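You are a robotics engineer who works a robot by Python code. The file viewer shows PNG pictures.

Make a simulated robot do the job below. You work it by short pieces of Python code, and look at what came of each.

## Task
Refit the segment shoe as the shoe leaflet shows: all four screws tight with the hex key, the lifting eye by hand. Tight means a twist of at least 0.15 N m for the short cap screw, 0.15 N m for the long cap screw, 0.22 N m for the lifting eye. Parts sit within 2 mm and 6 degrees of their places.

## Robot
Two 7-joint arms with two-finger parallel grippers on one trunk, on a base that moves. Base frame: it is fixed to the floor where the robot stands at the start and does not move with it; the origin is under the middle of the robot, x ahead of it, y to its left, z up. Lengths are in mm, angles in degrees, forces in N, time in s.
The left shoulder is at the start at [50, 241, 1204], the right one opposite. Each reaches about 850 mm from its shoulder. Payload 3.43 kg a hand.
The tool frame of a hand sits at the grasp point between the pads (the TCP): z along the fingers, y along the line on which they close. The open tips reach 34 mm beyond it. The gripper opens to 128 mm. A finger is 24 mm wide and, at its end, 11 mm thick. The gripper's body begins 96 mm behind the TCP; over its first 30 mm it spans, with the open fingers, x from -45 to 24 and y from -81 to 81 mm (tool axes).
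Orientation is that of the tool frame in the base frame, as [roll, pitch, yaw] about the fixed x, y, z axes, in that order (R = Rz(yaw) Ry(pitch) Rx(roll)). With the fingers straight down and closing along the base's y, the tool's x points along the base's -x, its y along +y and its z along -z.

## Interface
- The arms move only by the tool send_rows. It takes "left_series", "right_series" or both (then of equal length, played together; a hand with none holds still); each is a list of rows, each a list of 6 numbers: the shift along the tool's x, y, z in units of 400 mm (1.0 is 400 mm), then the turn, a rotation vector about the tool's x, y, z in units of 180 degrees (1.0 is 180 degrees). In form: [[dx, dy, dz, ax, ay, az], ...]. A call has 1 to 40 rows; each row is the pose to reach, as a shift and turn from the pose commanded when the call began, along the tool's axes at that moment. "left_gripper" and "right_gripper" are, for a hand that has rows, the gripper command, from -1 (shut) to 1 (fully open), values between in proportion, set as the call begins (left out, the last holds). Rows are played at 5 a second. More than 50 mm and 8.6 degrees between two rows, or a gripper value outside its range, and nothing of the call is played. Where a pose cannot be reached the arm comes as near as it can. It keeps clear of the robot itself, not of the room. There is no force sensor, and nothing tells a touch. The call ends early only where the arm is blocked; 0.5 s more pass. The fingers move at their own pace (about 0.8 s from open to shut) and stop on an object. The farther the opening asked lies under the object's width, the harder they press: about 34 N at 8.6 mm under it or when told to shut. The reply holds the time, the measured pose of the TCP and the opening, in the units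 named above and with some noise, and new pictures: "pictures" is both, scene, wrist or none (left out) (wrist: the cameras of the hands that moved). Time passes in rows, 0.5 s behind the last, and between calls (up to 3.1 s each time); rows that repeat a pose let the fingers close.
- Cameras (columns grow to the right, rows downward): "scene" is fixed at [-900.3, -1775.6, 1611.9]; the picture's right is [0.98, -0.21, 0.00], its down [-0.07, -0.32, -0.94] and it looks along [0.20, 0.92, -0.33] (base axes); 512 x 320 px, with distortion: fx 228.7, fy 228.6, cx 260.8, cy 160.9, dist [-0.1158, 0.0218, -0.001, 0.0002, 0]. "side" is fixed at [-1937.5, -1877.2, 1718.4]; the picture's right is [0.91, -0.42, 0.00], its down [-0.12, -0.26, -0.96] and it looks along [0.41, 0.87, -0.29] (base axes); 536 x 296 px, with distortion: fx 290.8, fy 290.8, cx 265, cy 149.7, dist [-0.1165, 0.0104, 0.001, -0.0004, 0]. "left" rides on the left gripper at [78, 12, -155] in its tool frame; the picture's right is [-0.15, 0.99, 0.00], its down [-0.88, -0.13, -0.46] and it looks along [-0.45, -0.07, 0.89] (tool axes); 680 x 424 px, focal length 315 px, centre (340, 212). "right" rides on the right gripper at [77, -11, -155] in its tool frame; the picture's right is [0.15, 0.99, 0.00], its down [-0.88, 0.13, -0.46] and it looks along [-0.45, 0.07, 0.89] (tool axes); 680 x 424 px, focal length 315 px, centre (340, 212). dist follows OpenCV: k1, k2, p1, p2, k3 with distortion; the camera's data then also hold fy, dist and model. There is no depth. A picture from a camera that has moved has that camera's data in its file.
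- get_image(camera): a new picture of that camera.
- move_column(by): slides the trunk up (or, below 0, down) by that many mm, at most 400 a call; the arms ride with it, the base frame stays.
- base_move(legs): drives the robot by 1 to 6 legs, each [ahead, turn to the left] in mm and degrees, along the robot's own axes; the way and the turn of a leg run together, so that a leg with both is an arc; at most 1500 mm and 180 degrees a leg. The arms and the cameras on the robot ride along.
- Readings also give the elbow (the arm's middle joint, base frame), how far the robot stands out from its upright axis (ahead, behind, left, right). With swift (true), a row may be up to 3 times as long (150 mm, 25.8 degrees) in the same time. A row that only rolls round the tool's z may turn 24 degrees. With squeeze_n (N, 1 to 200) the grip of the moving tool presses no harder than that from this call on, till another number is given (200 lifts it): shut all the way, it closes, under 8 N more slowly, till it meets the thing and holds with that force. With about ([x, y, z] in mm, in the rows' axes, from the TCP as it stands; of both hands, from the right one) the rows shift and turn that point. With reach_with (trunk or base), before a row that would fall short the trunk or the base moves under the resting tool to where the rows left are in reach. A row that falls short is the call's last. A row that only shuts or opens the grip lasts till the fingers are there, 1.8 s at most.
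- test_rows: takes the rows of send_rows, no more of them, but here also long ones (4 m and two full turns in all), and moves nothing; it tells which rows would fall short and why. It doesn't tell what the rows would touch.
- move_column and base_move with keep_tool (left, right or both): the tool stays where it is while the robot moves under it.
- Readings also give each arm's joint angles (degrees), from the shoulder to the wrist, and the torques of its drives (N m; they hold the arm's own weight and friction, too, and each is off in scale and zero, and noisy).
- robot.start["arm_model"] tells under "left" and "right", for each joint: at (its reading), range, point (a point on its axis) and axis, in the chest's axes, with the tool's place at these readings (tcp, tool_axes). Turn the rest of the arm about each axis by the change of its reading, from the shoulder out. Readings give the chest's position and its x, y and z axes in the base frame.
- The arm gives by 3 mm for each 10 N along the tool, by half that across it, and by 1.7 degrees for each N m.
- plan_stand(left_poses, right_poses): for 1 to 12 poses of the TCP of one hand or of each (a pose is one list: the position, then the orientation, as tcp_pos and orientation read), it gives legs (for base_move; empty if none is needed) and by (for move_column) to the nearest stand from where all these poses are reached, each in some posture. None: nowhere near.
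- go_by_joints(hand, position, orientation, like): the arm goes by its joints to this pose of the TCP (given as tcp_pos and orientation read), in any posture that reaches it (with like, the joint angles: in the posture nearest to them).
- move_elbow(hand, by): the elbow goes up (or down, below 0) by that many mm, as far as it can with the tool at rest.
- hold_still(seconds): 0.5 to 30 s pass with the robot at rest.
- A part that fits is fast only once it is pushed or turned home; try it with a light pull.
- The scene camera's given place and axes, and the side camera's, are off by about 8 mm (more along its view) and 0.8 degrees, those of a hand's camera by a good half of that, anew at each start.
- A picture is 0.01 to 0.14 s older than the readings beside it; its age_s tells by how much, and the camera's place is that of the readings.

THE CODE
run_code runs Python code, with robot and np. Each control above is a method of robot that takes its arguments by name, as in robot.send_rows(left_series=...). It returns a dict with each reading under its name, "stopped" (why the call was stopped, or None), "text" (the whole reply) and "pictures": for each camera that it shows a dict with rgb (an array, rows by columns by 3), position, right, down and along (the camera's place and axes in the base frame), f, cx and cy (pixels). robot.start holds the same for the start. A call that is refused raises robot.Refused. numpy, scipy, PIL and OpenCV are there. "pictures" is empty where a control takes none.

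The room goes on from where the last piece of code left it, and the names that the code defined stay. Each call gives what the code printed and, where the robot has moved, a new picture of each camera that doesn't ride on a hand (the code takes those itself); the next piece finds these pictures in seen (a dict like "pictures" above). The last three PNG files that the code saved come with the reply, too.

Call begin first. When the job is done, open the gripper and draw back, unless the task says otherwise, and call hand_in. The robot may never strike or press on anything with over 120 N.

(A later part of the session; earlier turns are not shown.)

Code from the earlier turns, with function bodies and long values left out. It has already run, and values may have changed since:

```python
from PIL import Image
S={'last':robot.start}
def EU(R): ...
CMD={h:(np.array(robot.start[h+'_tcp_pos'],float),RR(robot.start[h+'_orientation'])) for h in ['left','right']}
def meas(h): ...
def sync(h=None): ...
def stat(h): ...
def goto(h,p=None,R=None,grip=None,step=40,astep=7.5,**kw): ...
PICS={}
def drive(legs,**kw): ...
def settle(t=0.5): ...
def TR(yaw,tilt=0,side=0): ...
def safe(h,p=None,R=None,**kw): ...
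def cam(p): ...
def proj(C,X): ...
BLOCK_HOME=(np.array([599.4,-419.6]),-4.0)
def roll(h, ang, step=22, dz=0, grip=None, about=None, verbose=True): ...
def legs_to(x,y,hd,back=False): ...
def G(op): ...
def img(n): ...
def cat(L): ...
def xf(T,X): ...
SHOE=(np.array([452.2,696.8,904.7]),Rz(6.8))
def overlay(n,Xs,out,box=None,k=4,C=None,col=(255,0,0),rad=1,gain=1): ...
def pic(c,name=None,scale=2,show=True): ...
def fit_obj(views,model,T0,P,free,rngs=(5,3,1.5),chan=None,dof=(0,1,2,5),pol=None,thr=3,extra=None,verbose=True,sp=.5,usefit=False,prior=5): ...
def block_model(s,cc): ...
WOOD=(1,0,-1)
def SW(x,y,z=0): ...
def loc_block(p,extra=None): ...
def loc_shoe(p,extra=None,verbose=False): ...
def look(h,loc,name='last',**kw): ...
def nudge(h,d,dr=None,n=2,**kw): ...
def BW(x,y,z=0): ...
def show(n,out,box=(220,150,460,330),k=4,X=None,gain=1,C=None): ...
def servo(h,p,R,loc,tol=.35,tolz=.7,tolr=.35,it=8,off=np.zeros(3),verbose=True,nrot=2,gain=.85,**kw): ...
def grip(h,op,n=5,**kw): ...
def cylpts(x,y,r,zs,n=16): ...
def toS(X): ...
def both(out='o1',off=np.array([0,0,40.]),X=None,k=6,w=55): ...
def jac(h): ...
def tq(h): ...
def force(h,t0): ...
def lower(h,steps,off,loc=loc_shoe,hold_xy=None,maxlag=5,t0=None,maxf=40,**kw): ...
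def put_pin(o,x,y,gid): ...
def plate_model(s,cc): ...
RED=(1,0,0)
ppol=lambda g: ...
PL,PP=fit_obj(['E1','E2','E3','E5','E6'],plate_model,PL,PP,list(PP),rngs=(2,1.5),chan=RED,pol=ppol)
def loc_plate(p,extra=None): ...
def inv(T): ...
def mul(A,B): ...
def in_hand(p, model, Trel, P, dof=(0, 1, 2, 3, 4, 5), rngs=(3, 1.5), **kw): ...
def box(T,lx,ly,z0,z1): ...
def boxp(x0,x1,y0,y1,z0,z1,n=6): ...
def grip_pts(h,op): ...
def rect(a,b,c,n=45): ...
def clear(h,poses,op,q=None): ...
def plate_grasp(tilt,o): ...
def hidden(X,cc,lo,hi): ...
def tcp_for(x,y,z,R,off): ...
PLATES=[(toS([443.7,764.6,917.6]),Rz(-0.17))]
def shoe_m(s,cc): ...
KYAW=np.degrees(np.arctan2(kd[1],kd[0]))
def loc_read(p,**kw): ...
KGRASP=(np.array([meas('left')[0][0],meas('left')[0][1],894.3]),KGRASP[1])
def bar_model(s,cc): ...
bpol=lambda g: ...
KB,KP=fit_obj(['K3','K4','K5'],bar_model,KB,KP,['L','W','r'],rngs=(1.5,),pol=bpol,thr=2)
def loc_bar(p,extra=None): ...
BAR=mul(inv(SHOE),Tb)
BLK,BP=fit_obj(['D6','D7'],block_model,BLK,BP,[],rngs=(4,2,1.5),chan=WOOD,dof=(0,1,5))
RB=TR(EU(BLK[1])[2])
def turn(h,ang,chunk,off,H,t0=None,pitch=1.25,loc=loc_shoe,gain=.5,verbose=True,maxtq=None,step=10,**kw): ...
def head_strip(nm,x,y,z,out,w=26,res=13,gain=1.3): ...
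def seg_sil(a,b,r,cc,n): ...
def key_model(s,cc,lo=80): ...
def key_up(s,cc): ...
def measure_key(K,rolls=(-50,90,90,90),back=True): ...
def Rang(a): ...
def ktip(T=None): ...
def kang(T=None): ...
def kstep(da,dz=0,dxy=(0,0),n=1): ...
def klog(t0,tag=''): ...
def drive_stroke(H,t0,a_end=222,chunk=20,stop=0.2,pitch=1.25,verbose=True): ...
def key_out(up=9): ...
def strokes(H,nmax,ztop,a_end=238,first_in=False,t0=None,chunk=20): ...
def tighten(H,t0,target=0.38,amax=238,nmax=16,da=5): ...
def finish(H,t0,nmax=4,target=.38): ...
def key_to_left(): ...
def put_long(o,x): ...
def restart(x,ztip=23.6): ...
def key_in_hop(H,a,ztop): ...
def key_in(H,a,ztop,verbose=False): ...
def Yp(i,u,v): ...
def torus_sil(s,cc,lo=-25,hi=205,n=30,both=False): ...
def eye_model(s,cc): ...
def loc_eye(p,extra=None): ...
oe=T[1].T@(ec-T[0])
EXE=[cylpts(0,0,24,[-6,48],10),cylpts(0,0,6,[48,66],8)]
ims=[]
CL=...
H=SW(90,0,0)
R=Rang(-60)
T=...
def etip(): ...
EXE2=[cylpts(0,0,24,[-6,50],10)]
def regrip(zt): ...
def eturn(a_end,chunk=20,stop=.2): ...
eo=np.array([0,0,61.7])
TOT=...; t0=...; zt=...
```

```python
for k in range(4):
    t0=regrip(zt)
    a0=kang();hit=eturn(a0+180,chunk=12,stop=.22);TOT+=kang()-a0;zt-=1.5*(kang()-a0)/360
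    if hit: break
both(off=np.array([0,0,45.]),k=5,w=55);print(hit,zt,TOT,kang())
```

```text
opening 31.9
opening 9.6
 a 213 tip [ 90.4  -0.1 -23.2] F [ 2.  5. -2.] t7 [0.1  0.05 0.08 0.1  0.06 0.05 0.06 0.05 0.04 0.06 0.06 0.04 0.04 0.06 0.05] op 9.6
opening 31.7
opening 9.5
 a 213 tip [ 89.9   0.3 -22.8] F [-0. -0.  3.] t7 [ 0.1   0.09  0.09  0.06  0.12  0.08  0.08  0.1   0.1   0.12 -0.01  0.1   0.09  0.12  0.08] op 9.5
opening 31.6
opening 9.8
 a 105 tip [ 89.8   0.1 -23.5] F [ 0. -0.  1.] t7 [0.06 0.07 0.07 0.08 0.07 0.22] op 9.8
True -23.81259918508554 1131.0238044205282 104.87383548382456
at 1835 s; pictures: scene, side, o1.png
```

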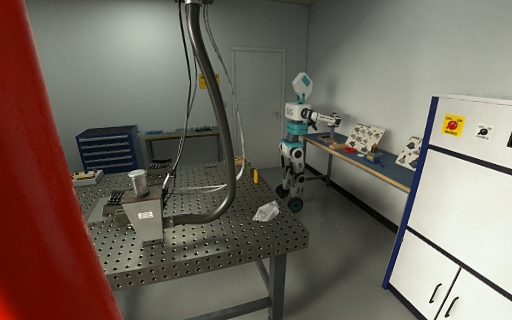

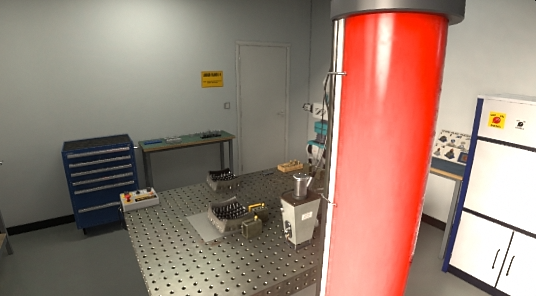

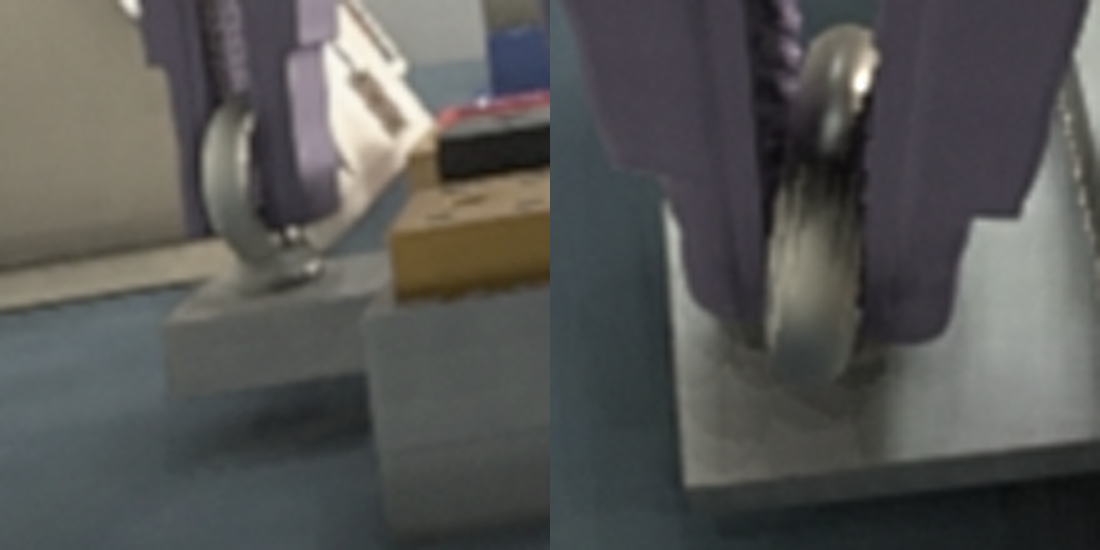

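```python
out=[]
for i in range(16):
    roll('right',3,verbose=False);d7=tq('right')[6]-t0[6];look('right',loc_shoe,extra=EXE2)
    out.append((round(kang()),float(round(d7,2)),S['last']['right_opening']))
    if d7>=.45 or S['last']['right_opening']>10.6: break
print(out,[float(round(settle()['right_joint torques'][6]-t0[6],2)) for _ in range(3)])
```

```text
[(108, 0.29, 9.8), (111, 0.31, 9.8), (114, 0.33, 9.8), (117, 0.36, 9.8), (120, 0.4, 9.8), (123, 0.4, 9.8), (125, 0.82, 10.0)] [0.8, 0.82, 0.8]
at 1840 s; pictures: scene, side
```

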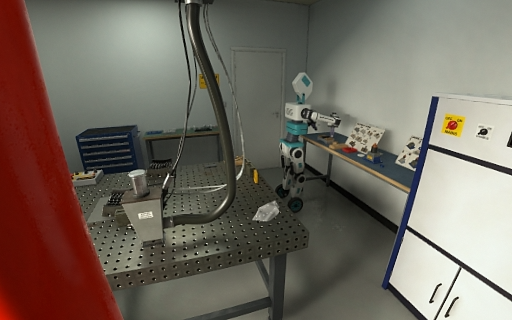

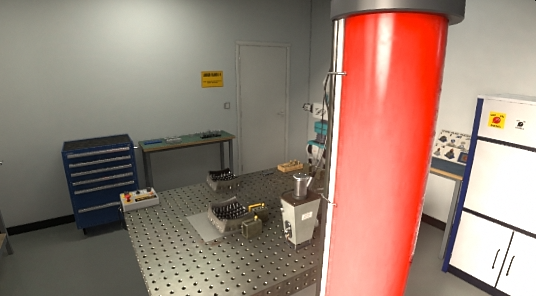

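```python
roll('right',-1,verbose=False);grip('right',34,4)
goto('right',CMD['right'][0]+[0,0,55],step=12,verbose=False)
goto('right',SW(30,0,125),verbose=False,grip=1)
nm=[]
for i,a in enumerate([90,180,0]):
    roll('right',a-kang(),verbose=False);settle();look('right',loc_shoe,'Z%d'%i);nm.append('Z%d'%i)
Tb,_=fit_obj(nm,lambda s,cc:tuple(x[bar_model(s,cc)[2]>=2] for x in bar_model(s,cc)),mul(SHOE,BAR),KP,[],rngs=(2,1.5),thr=2,usefit=True,sp=.02,dof=(0,1,2,5),verbose=False)
Q=mul(inv(SHOE),Tb);print('bar',Q[0],EU(Q[1]))
for i in range(2):
    Tp,_=fit_obj(nm,plate_model,mul(SHOE,PLATES[i]),PP,[],rngs=(2,1.5),chan=RED,pol=ppol,usefit=True,sp=.02,dof=range(6),verbose=False);Q=mul(inv(SHOE),Tp);print('plate',Q[0],EU(Q[1]))
show('Z2','o1',box=(170,130,510,424),k=3.3,gain=1.2)
pic('left','pl',show=False);show('pl','o2',box=(190,200,450,350),k=4.5,gain=1.4);
```

```text
opening 34.2
bar [-0.07  0.52 22.22] [0.26 0.15 0.  ]
plate [ 0.32 68.39 13.44] [-0.28  0.4   0.07]
plate [ -0.13 -67.48  13.57] [ 0.36  0.32 -0.01]
at 1849 s; pictures: scene, side, o1.png, o2.png
```

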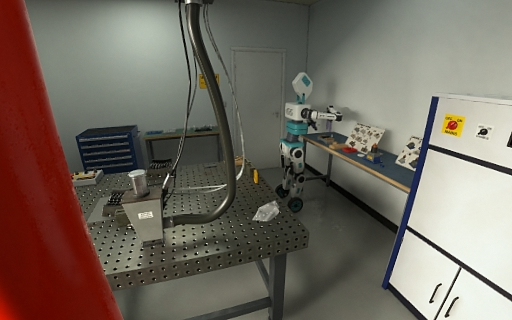

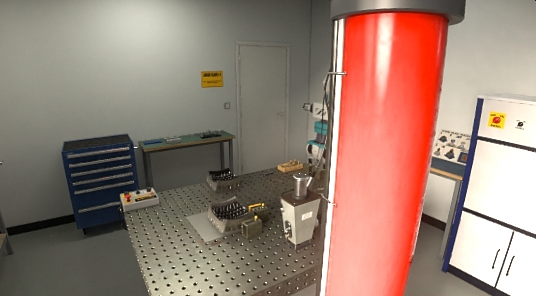

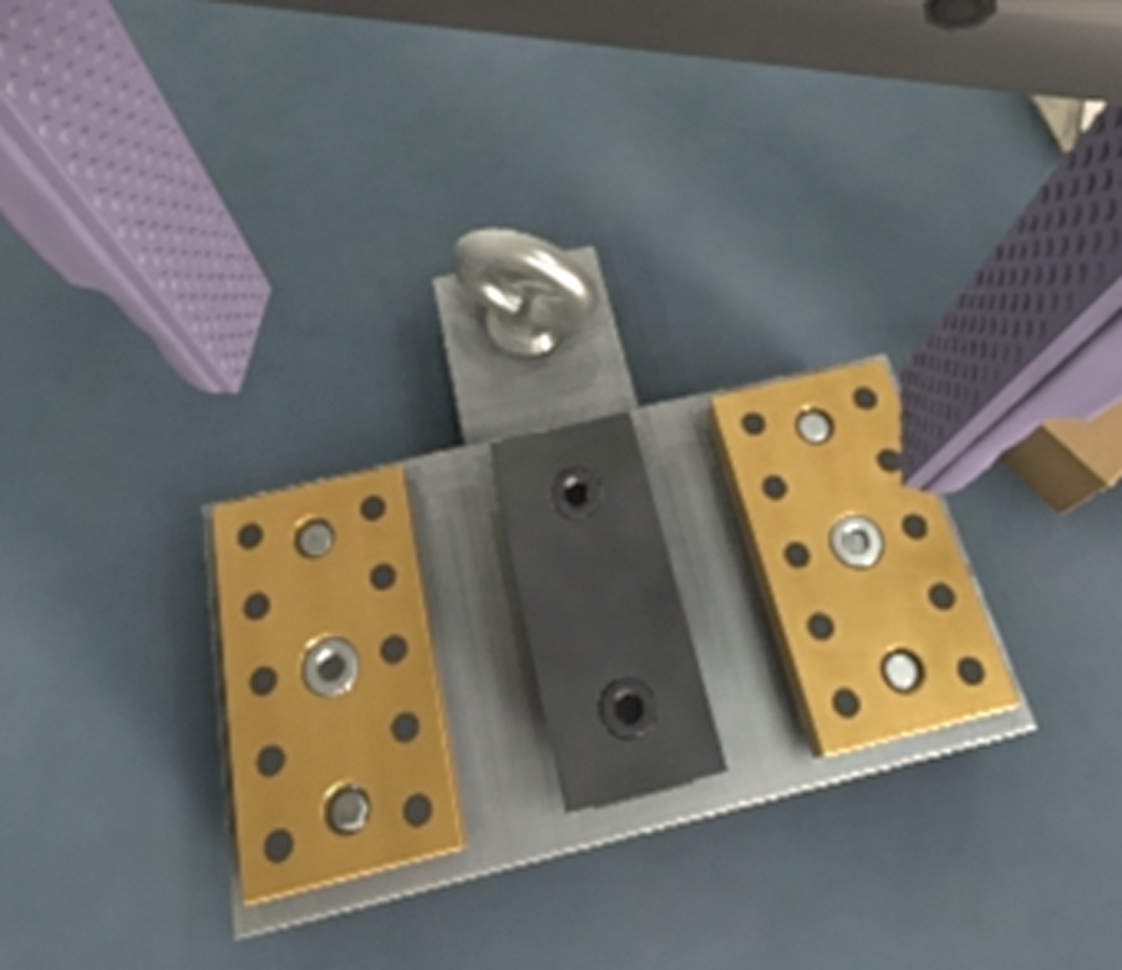

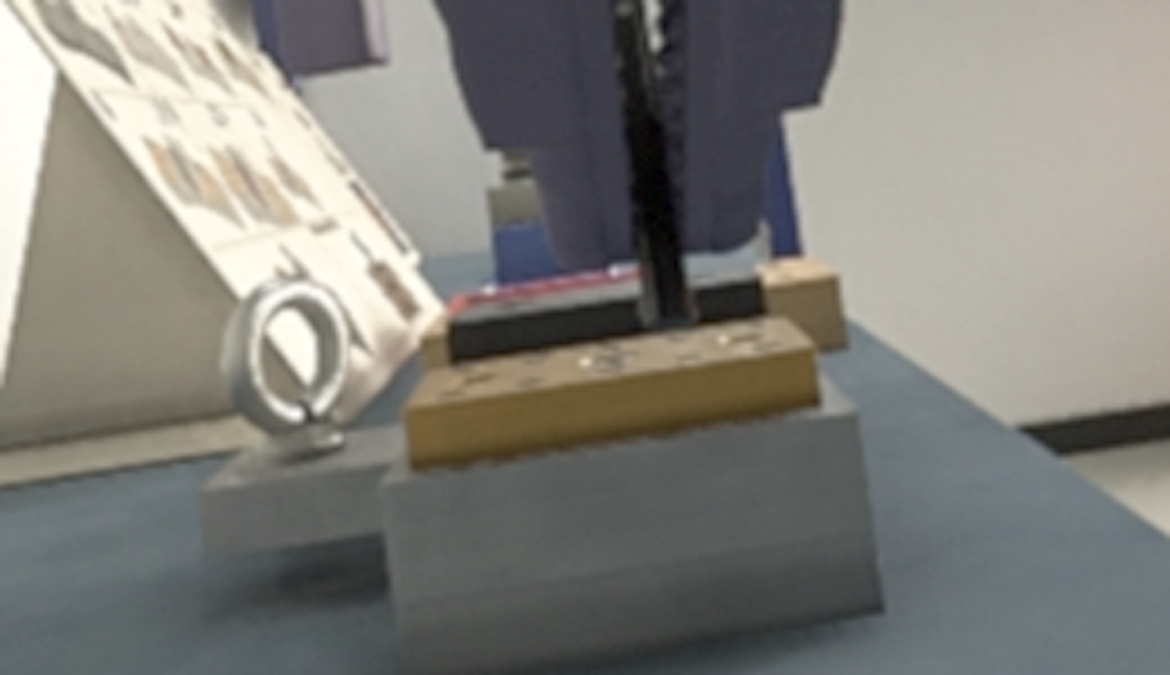

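```python
look('right',loc_shoe);print(kang())
safe('left',SW(0,260,130),SHOE[1]@TR(-90,55),step=20,verbose=False)
safe('left',[360,980,1160],TR(-110),step=30)
goto('right',SW(0,-30,160),verbose=False)
safe('right',BW(0,0,150),RB,grip=G(104),verbose=False)
goto('right',BW(0,0,75),step=15,verbose=False);settle();pic('right','D8',show=False)
B2,_=fit_obj(['D8'],block_model,BLK,BP,[],rngs=(4,2),chan=WOOD,dof=(0,1,5));print(BLK[0],EU(BLK[1]))
show('D8','o1',box=(150,100,550,424),k=2)
assert np.linalg.norm(B2[0]-BLK[0])<3
servo('right',BW(0,0,42),RB,loc_block,tol=1,tolz=2,it=3)
goto('right',CMD['right'][0]-[0,0,33],step=8)
ZB=meas('right')[0][2]
grip('right',66,6)
nudge('right',[0,0,12]);goto('right',CMD['right'][0]+[0,0,100],step=15);print(ZB)
```

```text
21.26953114739861
left t 1852.7 pos [ 359.4  981.3 1160.4] ori [179.8  -0.1  69.7] err [-0.6  1.3  0.4] [ 0.02 -0.22 -0.3 ] open 5.8 q [ 135.7   51.2 -109.1  120.6  -57.6   91.6  127.8]
n 96 mad 0.05 pose [474.95 417.64 893.86] [0.   0.   6.18] {}
[475.03 417.76 893.86] [0. 0. 6.]
servo [  1.6  -1.7 -33.5] [-1.   1.8 -4.5] [ 0.1 -0.7 -1.1] rot [ 0.2  -0.24 -0.32]
right t 1861.1 pos [474.6 418.9 903.5] ori [-179.9   -0.1 -173.6] err [-1.01  1.12 -0.01] [-0.09  0.07  0.07] open 103.5 q [  70.4   74.5  -84.9  112.3 -100.1   79.4 -140.9]
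opening 87.6
right t 1866.0 pos [ 475.8  418.6 1014.3] ori [ 179.9   -0.1 -173.6] err [ 0.19  0.82 -1.21] [0.11 0.09 0.07] open 87.6 q [  80.4   75.8  -75.5  114.6  -89.9   95.9 -140.8]
903.5
at 1866 s; pictures: scene, side, o1.png
```

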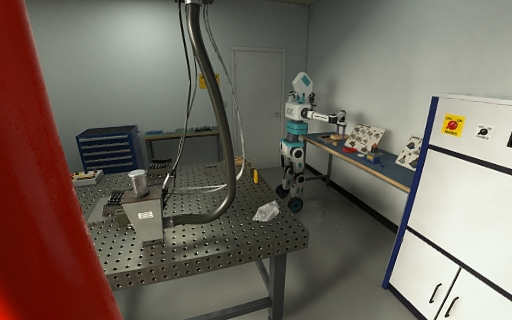

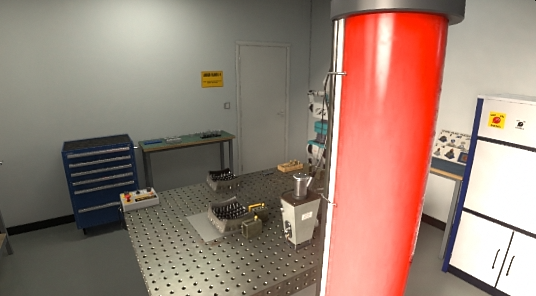

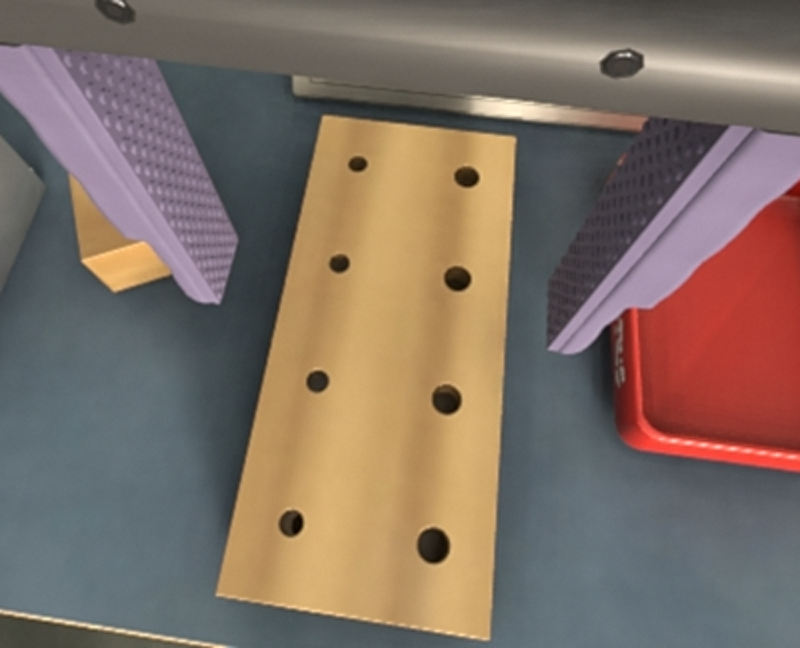

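```python
stat('left'); stat('right')
print(BLOCK_HOME, KGRASP, KYAW)
print({k:v for k,v in S['last'].items() if k not in ('pictures','text')})
```

```text
left t 1866.0 pos [ 360.2  980.2 1161.5] ori [179.9   0.   69.8] err [0.2 0.2 1.5] [-0.03 -0.09 -0.2 ] open 5.8 q [ 135.6   51.2 -109.1  120.6  -57.5   91.5  127.9]
right t 1866.0 pos [ 475.8  418.6 1014.3] ori [ 179.9   -0.1 -173.6] err [ 0.19  0.82 -1.21] [0.11 0.09 0.07] open 87.6 q [  80.4   75.8  -75.5  114.6  -89.9   95.9 -140.8]
(array([ 599.4, -419.6]), -4.0) (array([ 707.9, -173.6,  894.3]), array([[ 0.49,  0.87,  0.  ],
       [ 0.87, -0.49,  0.  ],
       [ 0.  ,  0.  , -1.  ]])) -119.06672038258532
{'stopped': None, 't': 1866.0, 'left_tcp_pos': [360.2, 980.2, 1161.5], 'left_orientation': [179.9, 0.0, 69.8], 'left_opening': 5.8, 'left_joint angles': [135.6, 51.2, -109.1, 120.6, -57.5, 91.5, 127.9], 'left_joint torques': [10.16, -3.18, 5.32, -2.52, -0.12, -0.02, -0.13], 'left_elbow': [187.3, 1226.4, 1376.8], 'right_tcp_pos': [475.8, 418.6, 1014.3], 'right_orientation': [179.9, -0.1, -173.6], 'right_opening': 87.6, 'right_joint angles': [80.4, 75.8, -75.5, 114.6, -89.9, 95.9, -140.8], 'right_joint torques': [10.32, 0.19, 8.35, -1.08, 0.09, 0.09, 0.18], 'right_elbow': [254.0, 220.9, 1220.2], "right joints allow a turn about the tool's z of": [310.0, -30.0], 'trunk travel left (down, up)': [-404.0, -3.0], 'robot x, y, heading': [44.8, 731.5, 7.2], 'stands out': [439.0, 280.0, 536.0, 602.0], 'chest position': [44.5, 734.5, 1233.7], 'chest axes': [[0.9925, 0.122, -0.0002], [-0.122, 0.9925, 0.0002], [0.0002, -0.0002, 1.0]]}
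at 1866 s; pictures: none, as the robot has not moved
```

```python
print(safe('right',[475.8,418.6,1150]))
print(safe('right',[430,480,1150]))
pic('right','r1',scale=1.3)
print(S['last']['stands out'], legs_to(30,20,-20))
```

```text
right t 1867.2 pos [ 475.   419.4 1150.4] ori [-180.    -0.1 -173.6] err [-0.8  0.8  0.4] [0.01 0.08 0.07] open 87.6 q [  96.4   69.6  -68.3  107.3  -78.7  115.8 -138.6]
True
right t 1868.0 pos [ 428.   482.8 1150.8] ori [-180.     0.  -173.6] err [-2.   2.8  0.8] [ 0.02 -0.02  0.07] open 87.6 q [ 103.9   66.4  -73.8  118.7  -70.   112.3 -122.3]
True
[412.0, 280.0, 536.0, 584.0] [[0, -98.39164478657256], [711.6539116733638, 0], [0, 71.19164478657257]]
at 1868 s; pictures: scene, side, r1.png
```

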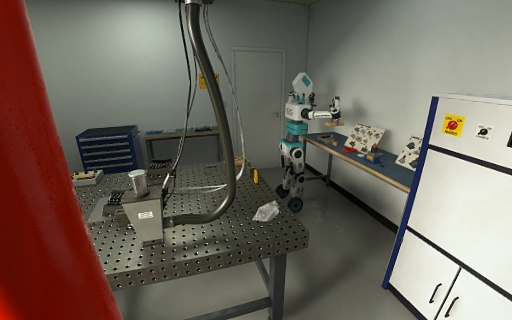

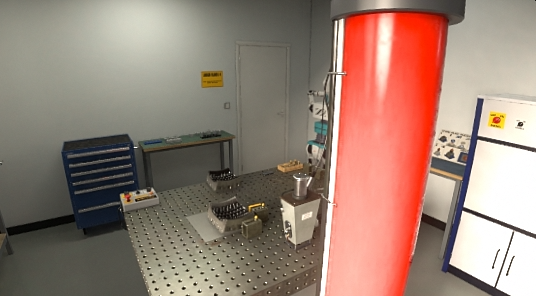

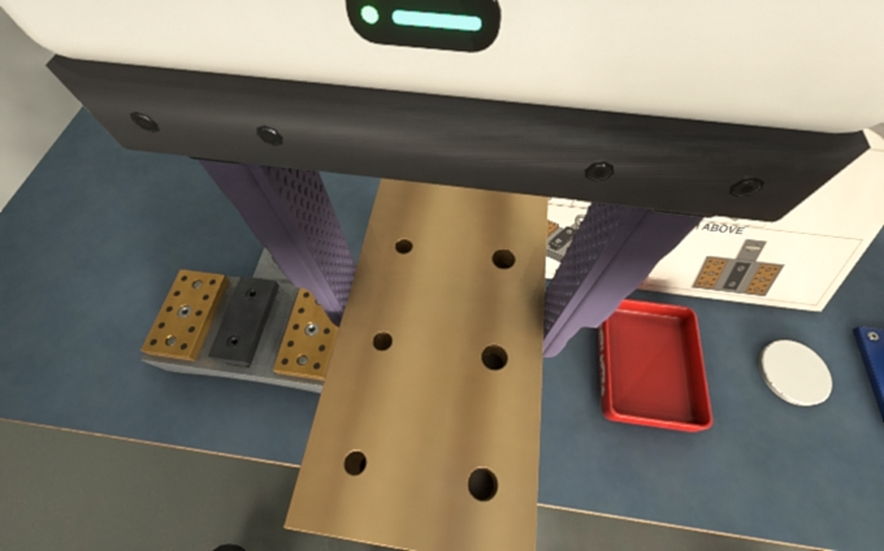

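```python
drive(legs_to(30,20,-20)); sync()
```

```text
robot [51.8, 34.6, -19.0] stands [413.0, 280.0, 535.0, 584.0] chest [51.2, 34.6, 1227.9]
left t 1880.2 pos [ 441.8  116.3 1160.3] ori [-179.7   -0.1   43.6] err [0.4  0.14 1.4 ] [ 0.29  0.13 -0.2 ] open 5.8 q [ 135.7   50.8 -108.7  119.8  -57.    92.2  127.7]
right t 1880.2 pos [ 285.  -360.2 1151.3] ori [179.9  -0.2 160.2] err [-0.56  3.4   0.8 ] [0.17 0.13 0.07] open 87.6 q [ 103.6   66.4  -73.5  118.8  -70.   112.3 -122.2]
at 1880 s; pictures: scene, side
```

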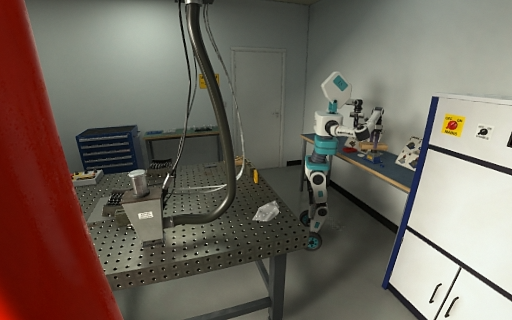

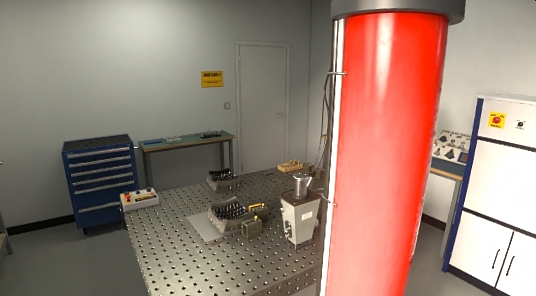

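```python
drive([[125,0]]); sync()
pic('right','r2',scale=1.3); pic('left','l2',scale=1.3)
print([k for k in PICS][:400])
```

```text
robot [169.7, -7.6, -19.6] stands [413.0, 280.0, 535.0, 584.0] chest [168.2, -7.4, 1228.0]
left t 1882.8 pos [ 559.6   73.  1161.2] ori [-179.8   -0.1   43.2] err [0. 0. 0.] [-0.07 -0.07  0.2 ] open 5.8 q [ 135.7   50.8 -108.7  119.8  -57.    92.2  127.7]
right t 1882.8 pos [ 400.3 -403.8 1150.5] ori [-180.    -0.3  159.8] err [0. 0. 0.] [-0.06  0.13  0.2 ] open 87.6 q [ 103.6   66.4  -73.5  118.8  -70.   112.3 -122.2]
['L1', 'R1', 'L2', 'L3', 'L4', 'L5', 'l0', 'r0', 'R2', 'e0', 'A0', 'A1', 'A2', 'A3', 'A4', 'A5', 'A6', 'A7', 'A8', 'A9', 'g1', 'g2', 'g3', 'g4', 'g5', 'B6', 'B9', 'B0', 'B1', 'B2', 'B3', 'B4', 'B5', 'B7', 'B8', 'B10', 'B11', 'C0', 'C1', 'C2', 'C3', 'C4', 'C5', 'C6', 'C7', 'C8', 'C9', 'C10', 'C11', 'D0', 'D1', 'D2', 'D3', 'D4', 'D5', 'o1', 'last', 'gp', 'gq', 'pr', 'pl', 'E0', 'E1', 'E2', 'E3', 'E4', 'E5', 'E6', 'hp', 'F0', 'F1', 'G0', 'G1', 'F2', 'F3', 'G2', 'K0', 'K1', 'K2', 'K3', 'K4', 'K5', 'H0', 'H1', 'H2', 'D6', 'D7', 'J0', 'J1', 'J2', 'J3', 'M0', 'M1', 'N0', 'N0l', 'hr', 'Q0', 'Q1', 'Q2', 'Q3', 'Y0', 'Y1', 'Y2', 'Y3', 'Z0', 'Z1', 'Z2', 'D8', 'r1', 'r2', 'l2']
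at 1883 s; pictures: scene, side, r2.png, l2.png
```

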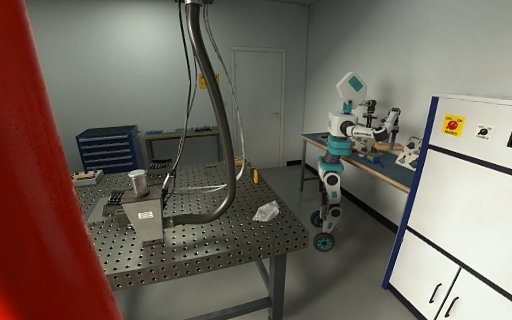

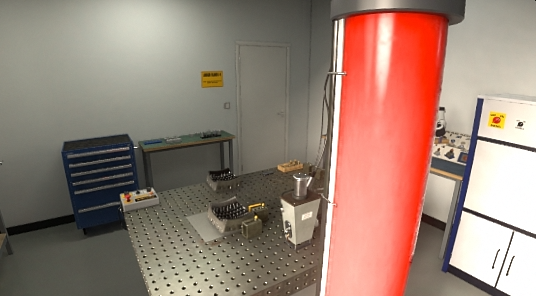

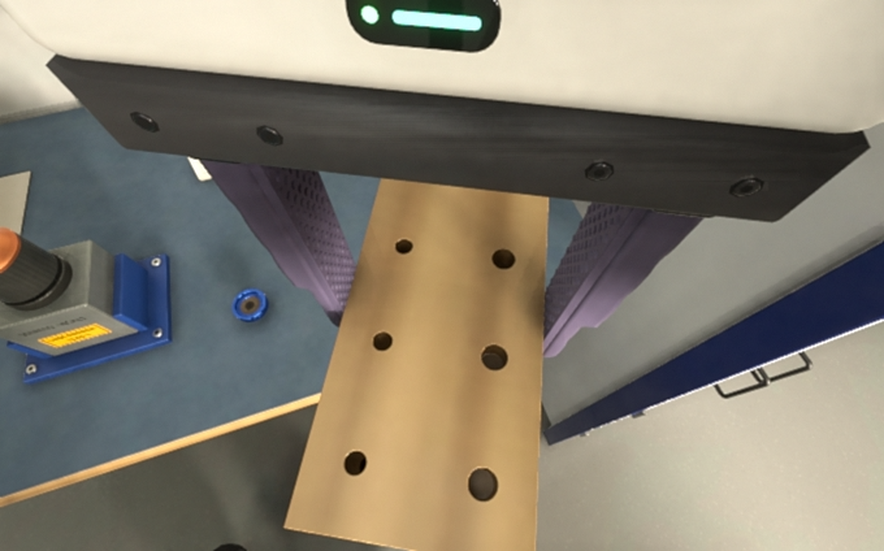

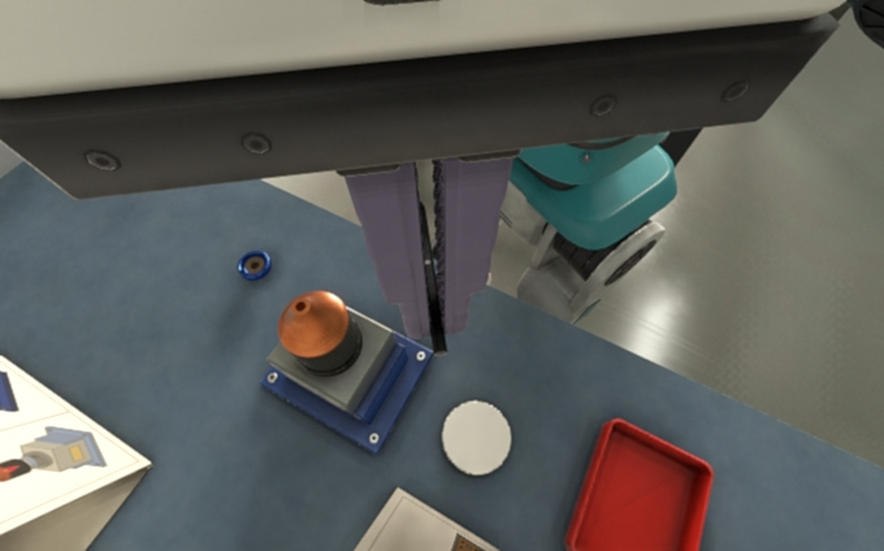

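```python
print(safe('right',[599.4,-419.6,1120],TR(-4)))
pic('right','r3',scale=1.3)
if S['last']['stopped'] is None:
    print(safe('right',[599.4,-419.6,960],TR(-4)))
    pic('right','r4',scale=1.3)
```

```text
right t 1885.1 pos [ 600.1 -420.1 1123. ] ori [-179.7    0.2  176. ] err [ 0.7 -0.5  3. ] [-0.31 -0.18 -0.  ] open 87.6 q [ 103.    36.5  -86.7   73.8  -83.2  103.5 -157.3]
True
right t 1886.5 pos [ 603.  -419.5  964.1] ori [-179.7    0.2  176. ] err [3.6 0.1 4.1] [-0.31 -0.18 -0.  ] open 87.6 q [  88.2   38.8  -92.3   78.6  -91.    86.3 -155.8]
True
at 1887 s; pictures: scene, side, r3.png, r4.png
```

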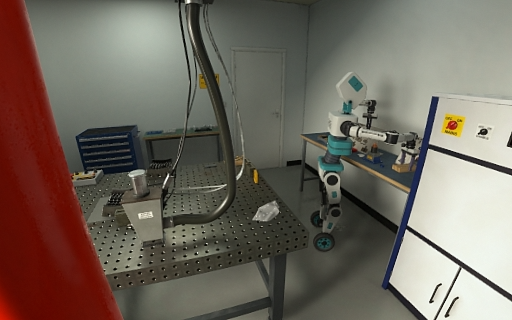

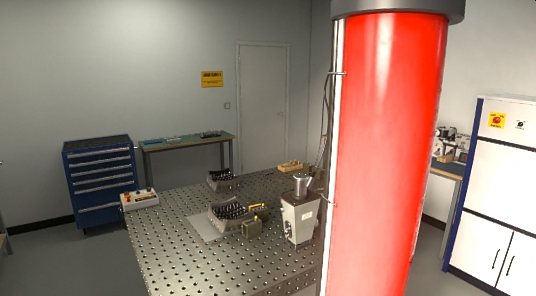

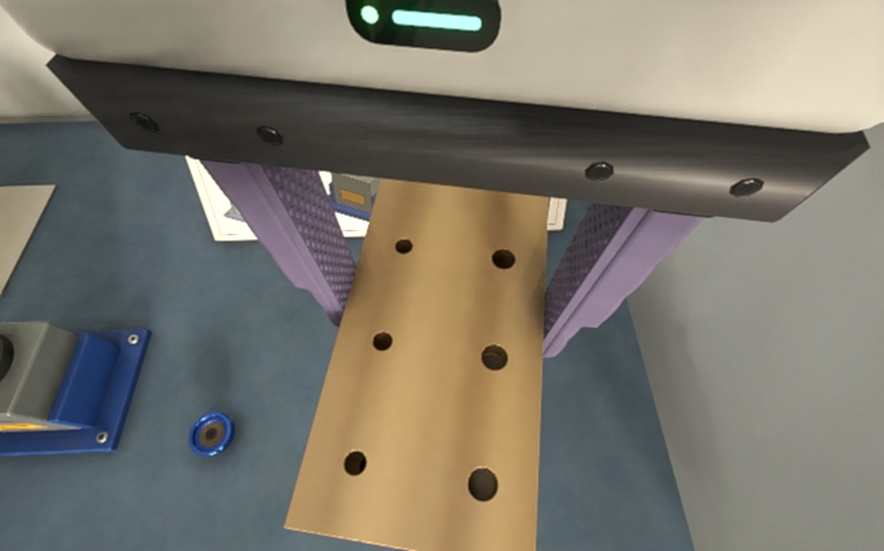

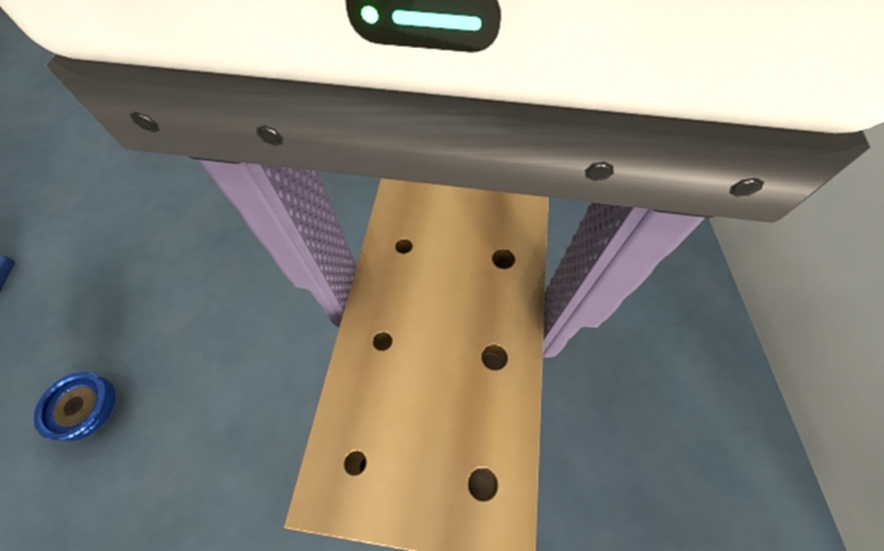

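```python
goto('right',[598.5,-419.6,915],TR(-4),step=20)
t0=tq('right')
for z in (909,906,904,902.5,901.5):
    goto('right',[598.5,-419.6,z],TR(-4),step=20)
    try: print('   force',np.round(force('right',t0),1))
    except Exception as e: print(e)
pic('right','r5',scale=1.3)
```

```text
right t 1887.7 pos [ 600.2 -420.2  919. ] ori [-179.7    0.1  175.9] err [ 1.7 -0.6  4. ] [-0.31 -0.08 -0.1 ] open 87.6 q [  83.8   38.5  -93.7   77.7  -93.5   81.6 -155.9]
right t 1888.3 pos [ 600.2 -420.9  913.2] ori [-179.7    0.2  175.9] err [ 1.7 -1.3  4.2] [-0.31 -0.18 -0.1 ] open 87.6 q [  83.3   38.6  -93.8   77.7  -93.8   81.  -155.9]
   force [-0.7 -0.   1.4]
right t 1888.9 pos [ 598.6 -419.6  909.5] ori [-179.7    0.3  176.1] err [0.1 0.  3.5] [-0.32 -0.28  0.1 ] open 87.6 q [  83.    38.6  -93.9   77.9  -94.    80.7 -155.7]
   force [-0.6  0.   1.2]
right t 1889.4 pos [ 596.9 -418.2  907.8] ori [-179.7    0.2  176.1] err [-1.6  1.4  3.8] [-0.31 -0.18  0.1 ] open 87.6 q [  82.8   38.7  -94.    78.   -94.2   80.4 -155.6]
   force [-0.7  0.   1.1]
right t 1889.9 pos [ 597.5 -420.6  905.9] ori [-179.6    0.1  176. ] err [-1.  -1.   3.4] [-0.41 -0.07 -0.  ] open 87.6 q [  82.6   38.6  -94.1   77.9  -94.2   80.3 -155.7]
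   force [-0.8 -0.2  1. ]
right t 1890.3 pos [ 598.2 -419.2  904.3] ori [-179.6    0.1  176. ] err [-0.3  0.4  2.8] [-0.41 -0.07 -0.  ] open 87.6 q [  82.5   38.6  -94.1   77.8  -94.3   80.2 -155.7]
   force [-1.   0.   1.6]
at 1890 s; pictures: scene, side, r5.png
```

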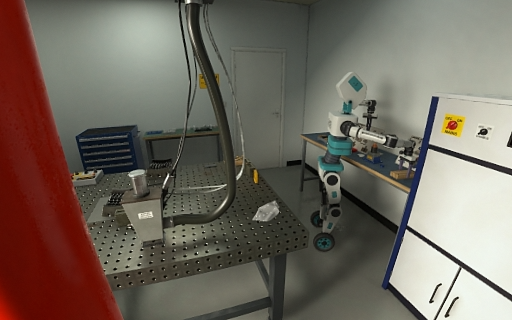

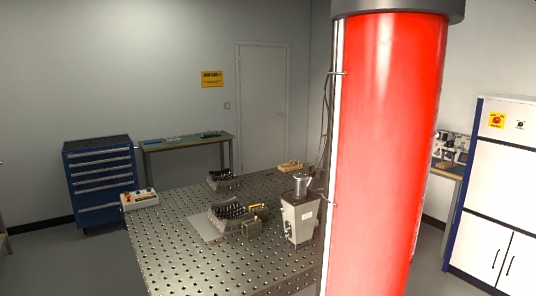

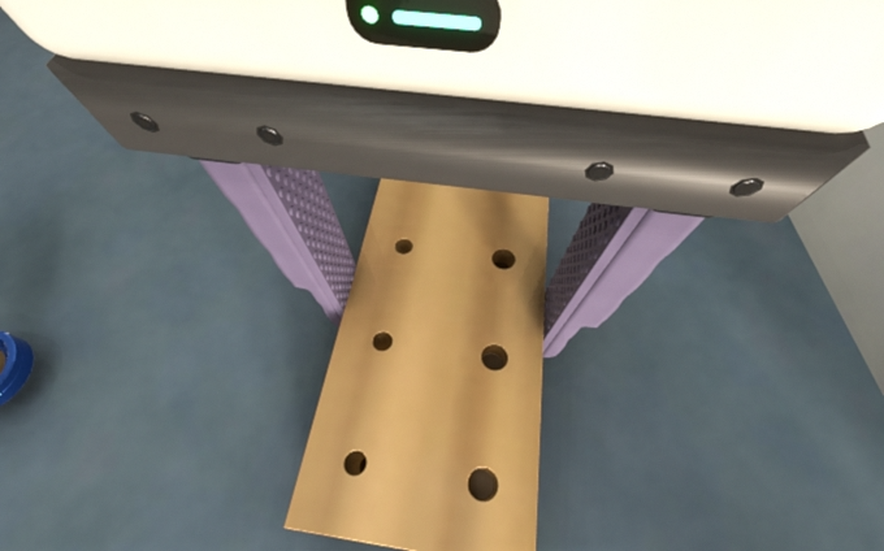

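```python
for z in (900.3,899.3,898.3):
    goto('right',[598.5,-419.6,z],TR(-4),step=20)
    f=force('right',t0); print('   force',np.round(f,1))
    if abs(f[2]-1.2)>3: break
```

```text
right t 1890.7 pos [ 598.3 -419.1  904.2] ori [-179.6    0.2  176. ] err [-0.2  0.5  3.9] [-0.41 -0.17 -0.  ] open 87.6 q [  82.5   38.6  -94.1   77.8  -94.3   80.1 -155.7]
   force [-1.  0.  2.]
right t 1891.2 pos [ 598.3 -420.3  903.6] ori [-179.8   -0.1  176.1] err [-0.2 -0.7  4.3] [-0.19  0.11  0.1 ] open 87.6 q [  82.4   38.3  -94.1   77.4  -94.1   80.2 -156. ]
   force [-0.6 -0.8  2.8]
right t 1891.5 pos [ 598.4 -420.1  903.5] ori [-179.9   -0.1  176.1] err [-0.1 -0.5  5.2] [-0.09  0.11  0.1 ] open 87.6 q [  82.3   38.3  -94.1   77.3  -94.1   80.2 -156. ]
   force [-1.7 -2.1  6.9]
at 1892 s; pictures: scene, side
```

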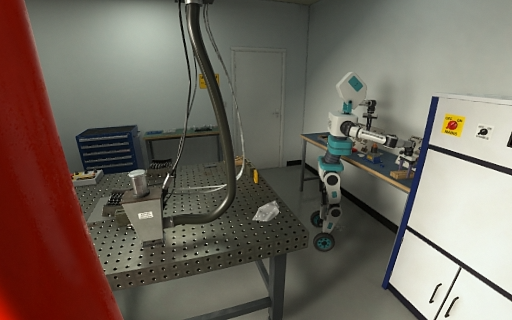

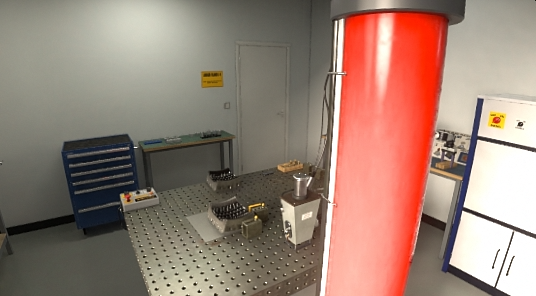

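```python
goto('right',[598.5,-419.6,899.5],TR(-4),step=20,verbose=False)
grip('right',106,6)
goto('right',[598.5,-419.6,980],TR(-4),step=20)
safe('right',[580,-419.6,1130],TR(-4))
pic('right','r6',scale=1.3)
```

```text
opening 105.6
right t 1895.1 pos [ 597.7 -420.2  985.6] ori [-179.9    0.   176.1] err [-0.8 -0.6  5.6] [-0.1   0.01  0.1 ] open 105.6 q [  89.5   39.8  -90.7   79.8  -90.3   88.9 -155.6]
right t 1896.5 pos [ 580.3 -420.6 1135.9] ori [180.    0.  176.1] err [ 0.3 -1.   5.9] [ 0.  -0.   0.1] open 105.6 q [ 103.2   40.   -85.2   78.8  -82.5  105.  -155.4]
at 1896 s; pictures: scene, side, r6.png
```

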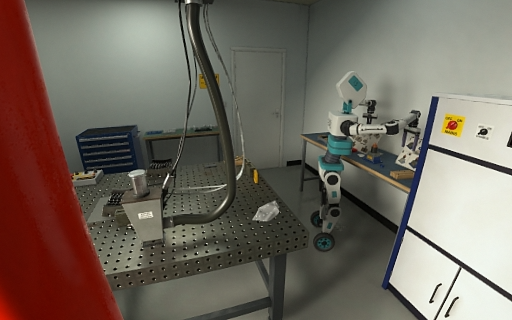

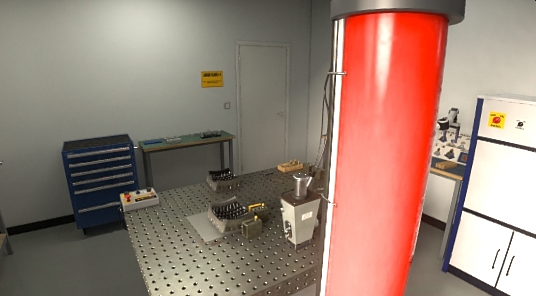

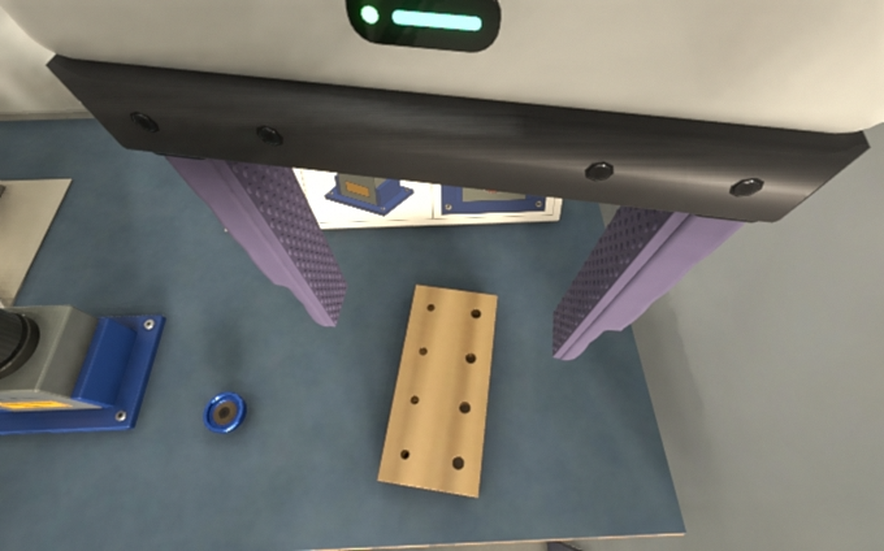

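```python
sync('right')
print(safe('right',[420,-410,1160],TR(-20)))
sync('left')
print(safe('left',[660,-170,1140],KGRASP[1]))
pic('left','l3',scale=1.3)
for k in ('K0','K1','K2','K3','K4','K5','H0','H1','H2','J0','J1','J2','J3','M0','M1','N0','N0l'):
    p=PICS[k]; print(k,p.get('cam'),np.round(p['tcp'][0]) if 'tcp' in p else None, p.get('op'))
```

```text
right t 1897.9 pos [ 415.9 -408.5 1159. ] ori [-180.     0.5  160. ] err [-4.1  1.5 -1. ] [-0.17 -0.47 -0.  ] open 105.6 q [ 110.1   64.6  -81.   115.1  -70.1  110.1 -124.8]
True
left t 1900.3 pos [ 658.  -166.7 1144.4] ori [180.    0.   60.8] err [-2.   3.3  4.4] [-0.   -0.   -0.13] open 5.8 q [ 118.7    4.3 -108.9   63.3  -57.3   89.5  134.4]
True
K0 left [ 691. -189.  959.] 127.9
K1 left [ 689. -195.  933.] 127.9
K2 left [ 703. -184.  923.] 127.9
K3 right [ 538. -500. 1059.] 127.9
K4 right [ 559. -513.  984.] 127.9
K5 right [ 583. -530.  962.] 127.9
H0 right [452. 698. 999.] 127.7
H1 right [450. 697. 999.] 127.7
H2 right [452. 697. 998.] 127.7
J0 right [444. 765. 982.] 69.6
J1 right [444. 765. 982.] 69.6
J2 right [443. 765. 982.] 69.6
J3 right [443. 766. 982.] 69.6
M0 right [ 466.  749. 1118.] 59.7
M1 right [ 429.  786. 1144.] 59.7
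N0 right [ 445.  766. 1044.] 5.2
N0l left [427. 911. 980.] 127.8
at 1900 s; pictures: scene, side, l3.png
```

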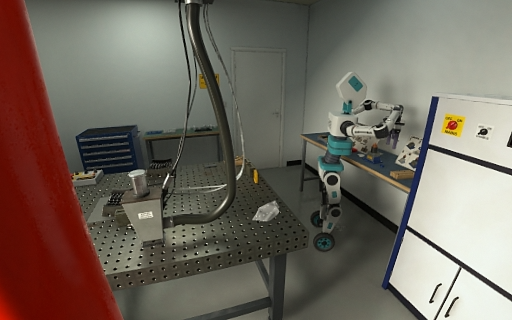

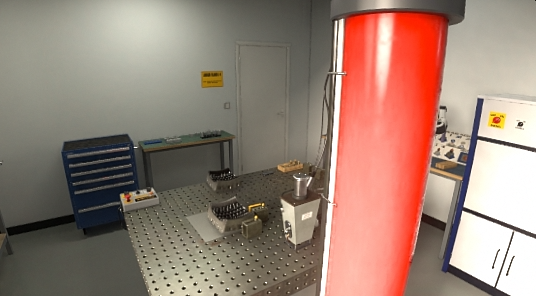

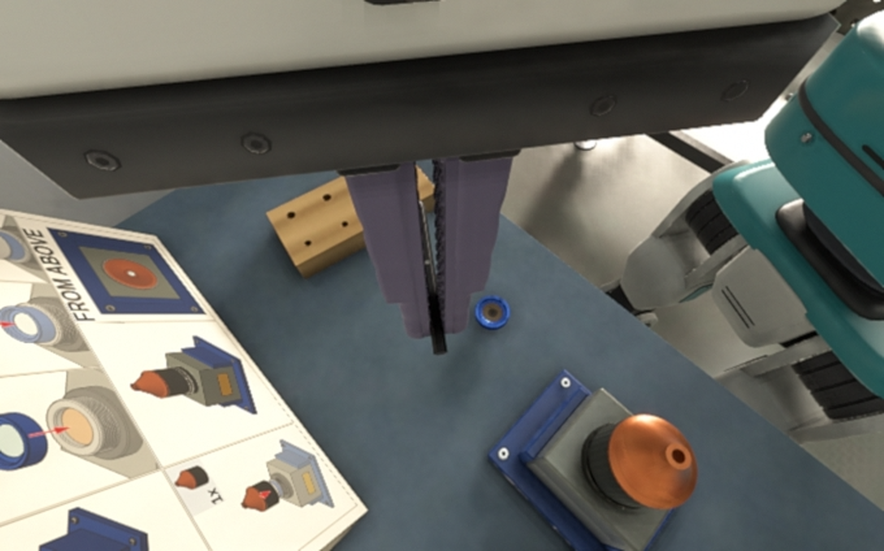

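```python
print(safe('left',[691,-182,1020],KGRASP[1]))
print(safe('left',[705,-175,935],KGRASP[1],step=25))
pic('left','l4',scale=1.3)
Image.fromarray(img(PICS['K2'])).resize((884,551),Image.LANCZOS).save('K2v.png')
print(PICS['K2']['tcp'])
```

```text
left t 1901.6 pos [ 690.9 -181.7 1024. ] ori [-179.9   -0.1   60.7] err [-0.1  0.3  4. ] [ 0.14  0.04 -0.23] open 5.8 q [ 105.7    0.7 -114.1   57.2  -63.5   79.7  131. ]
True
left t 1902.7 pos [ 704.7 -177.   936.3] ori [-179.9    0.    60.7] err [-0.3 -2.   1.3] [ 0.05  0.09 -0.23] open 5.8 q [  97.5   -0.4 -119.3   54.   -65.6   71.6  128.7]
True
(array([ 703.4, -183.5,  923.3]), array([[ 0.47,  0.88, -0.  ],
       [ 0.88, -0.47, -0.  ],
       [-0.  , -0.  , -1.  ]]))
at 1903 s; pictures: scene, side, l4.png, K2v.png
```

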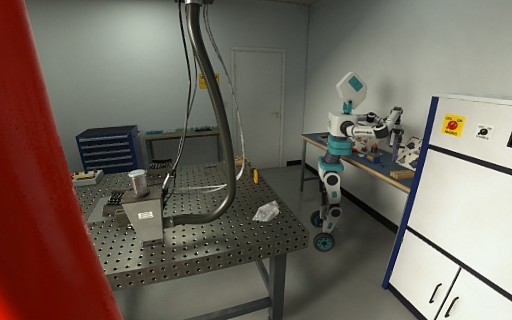

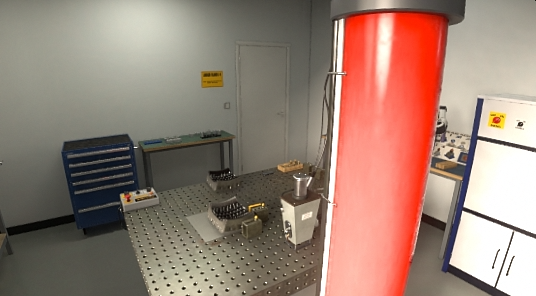

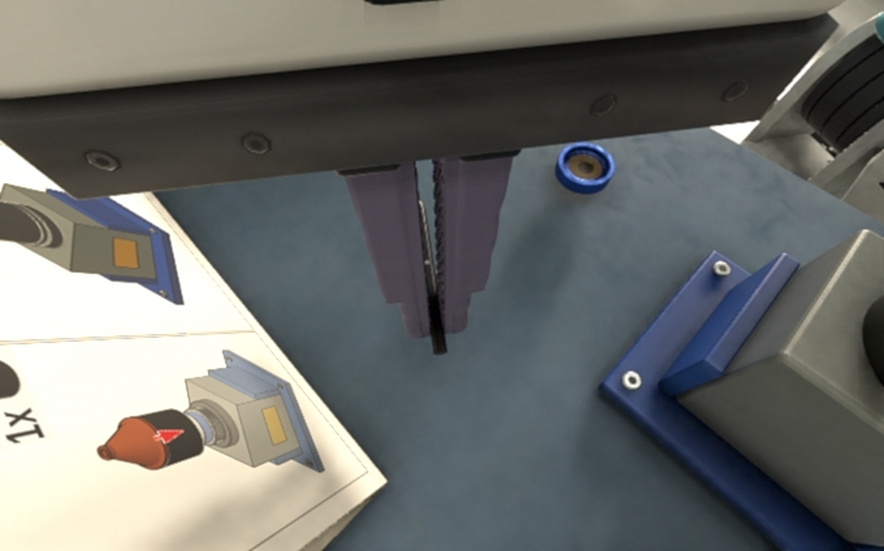

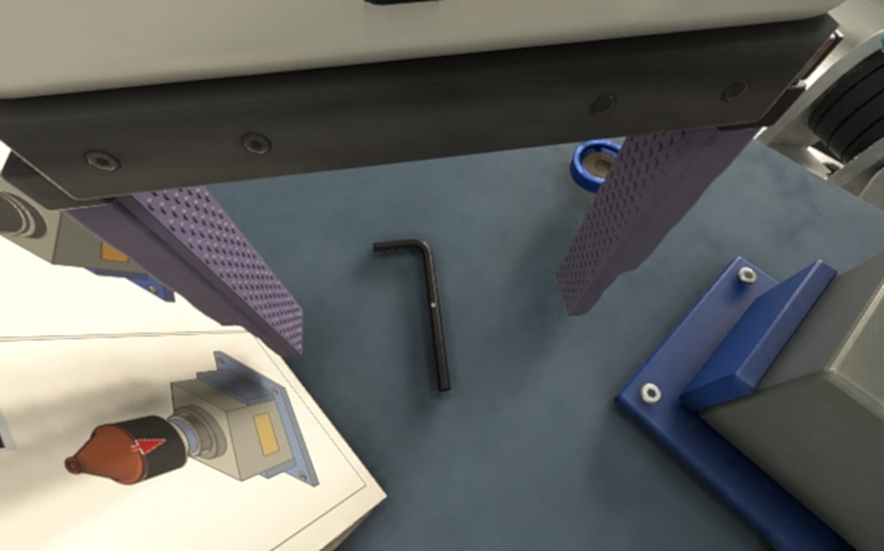

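```python
goto('left',[707.9,-173.6,905],KGRASP[1],step=15)
t0=tq('left')
for i in range(8):
    zm=meas('left')[0][2]
    if zm<894.6: break
    dz=max(0.8,min(4,(zm-894.3)*0.6))
    goto('left',CMD['left'][0]-[0,0,dz],KGRASP[1])
    f=force('left',t0); print('   force',np.round(f,1))
    if f[2]>4: break
pic('left','l5',scale=1.3)
```

```text
left t 1903.9 pos [ 707.4 -172.   906.9] ori [180.   -0.1  60.7] err [-0.5  1.6  1.9] [ 0.09 -0.05 -0.23] open 5.8 q [  94.4   -0.8 -120.3   52.3  -66.8   69.5  128. ]
left t 1904.5 pos [ 707.2 -173.1  902. ] ori [-179.9   -0.1   60.7] err [-0.7  0.5  1. ] [ 0.14  0.04 -0.23] open 5.8 q [  93.8   -1.  -120.5   51.9  -67.    69.1  127.8]
   force [0.2 0.2 0.3]
left t 1905.0 pos [ 708.2 -172.9  899.9] ori [-179.9    0.    60.7] err [0.3 0.7 2.9] [ 0.05  0.09 -0.23] open 5.8 q [  93.4   -1.1 -120.6   51.6  -67.1   68.8  127.7]
   force [0.2 0.1 0.1]
left t 1905.7 pos [ 707.8 -172.7  895. ] ori [-179.9   -0.1   60.8] err [-0.1   0.9   1.36] [ 0.14  0.04 -0.13] open 5.8 q [  92.9   -1.2 -120.7   51.2  -67.3   68.5  127.6]
   force [ 0.6 -0.1 -1.2]
left t 1906.2 pos [ 708.5 -174.6  893.9] ori [-179.8   -0.1   60.8] err [ 0.6  -1.    1.06] [ 0.18  0.13 -0.13] open 5.8 q [  92.7   -1.5 -120.7   50.8  -67.3   68.6  127.5]
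   force [ 0.2  0.1 -0. ]
at 1906 s; pictures: scene, side, l5.png
```

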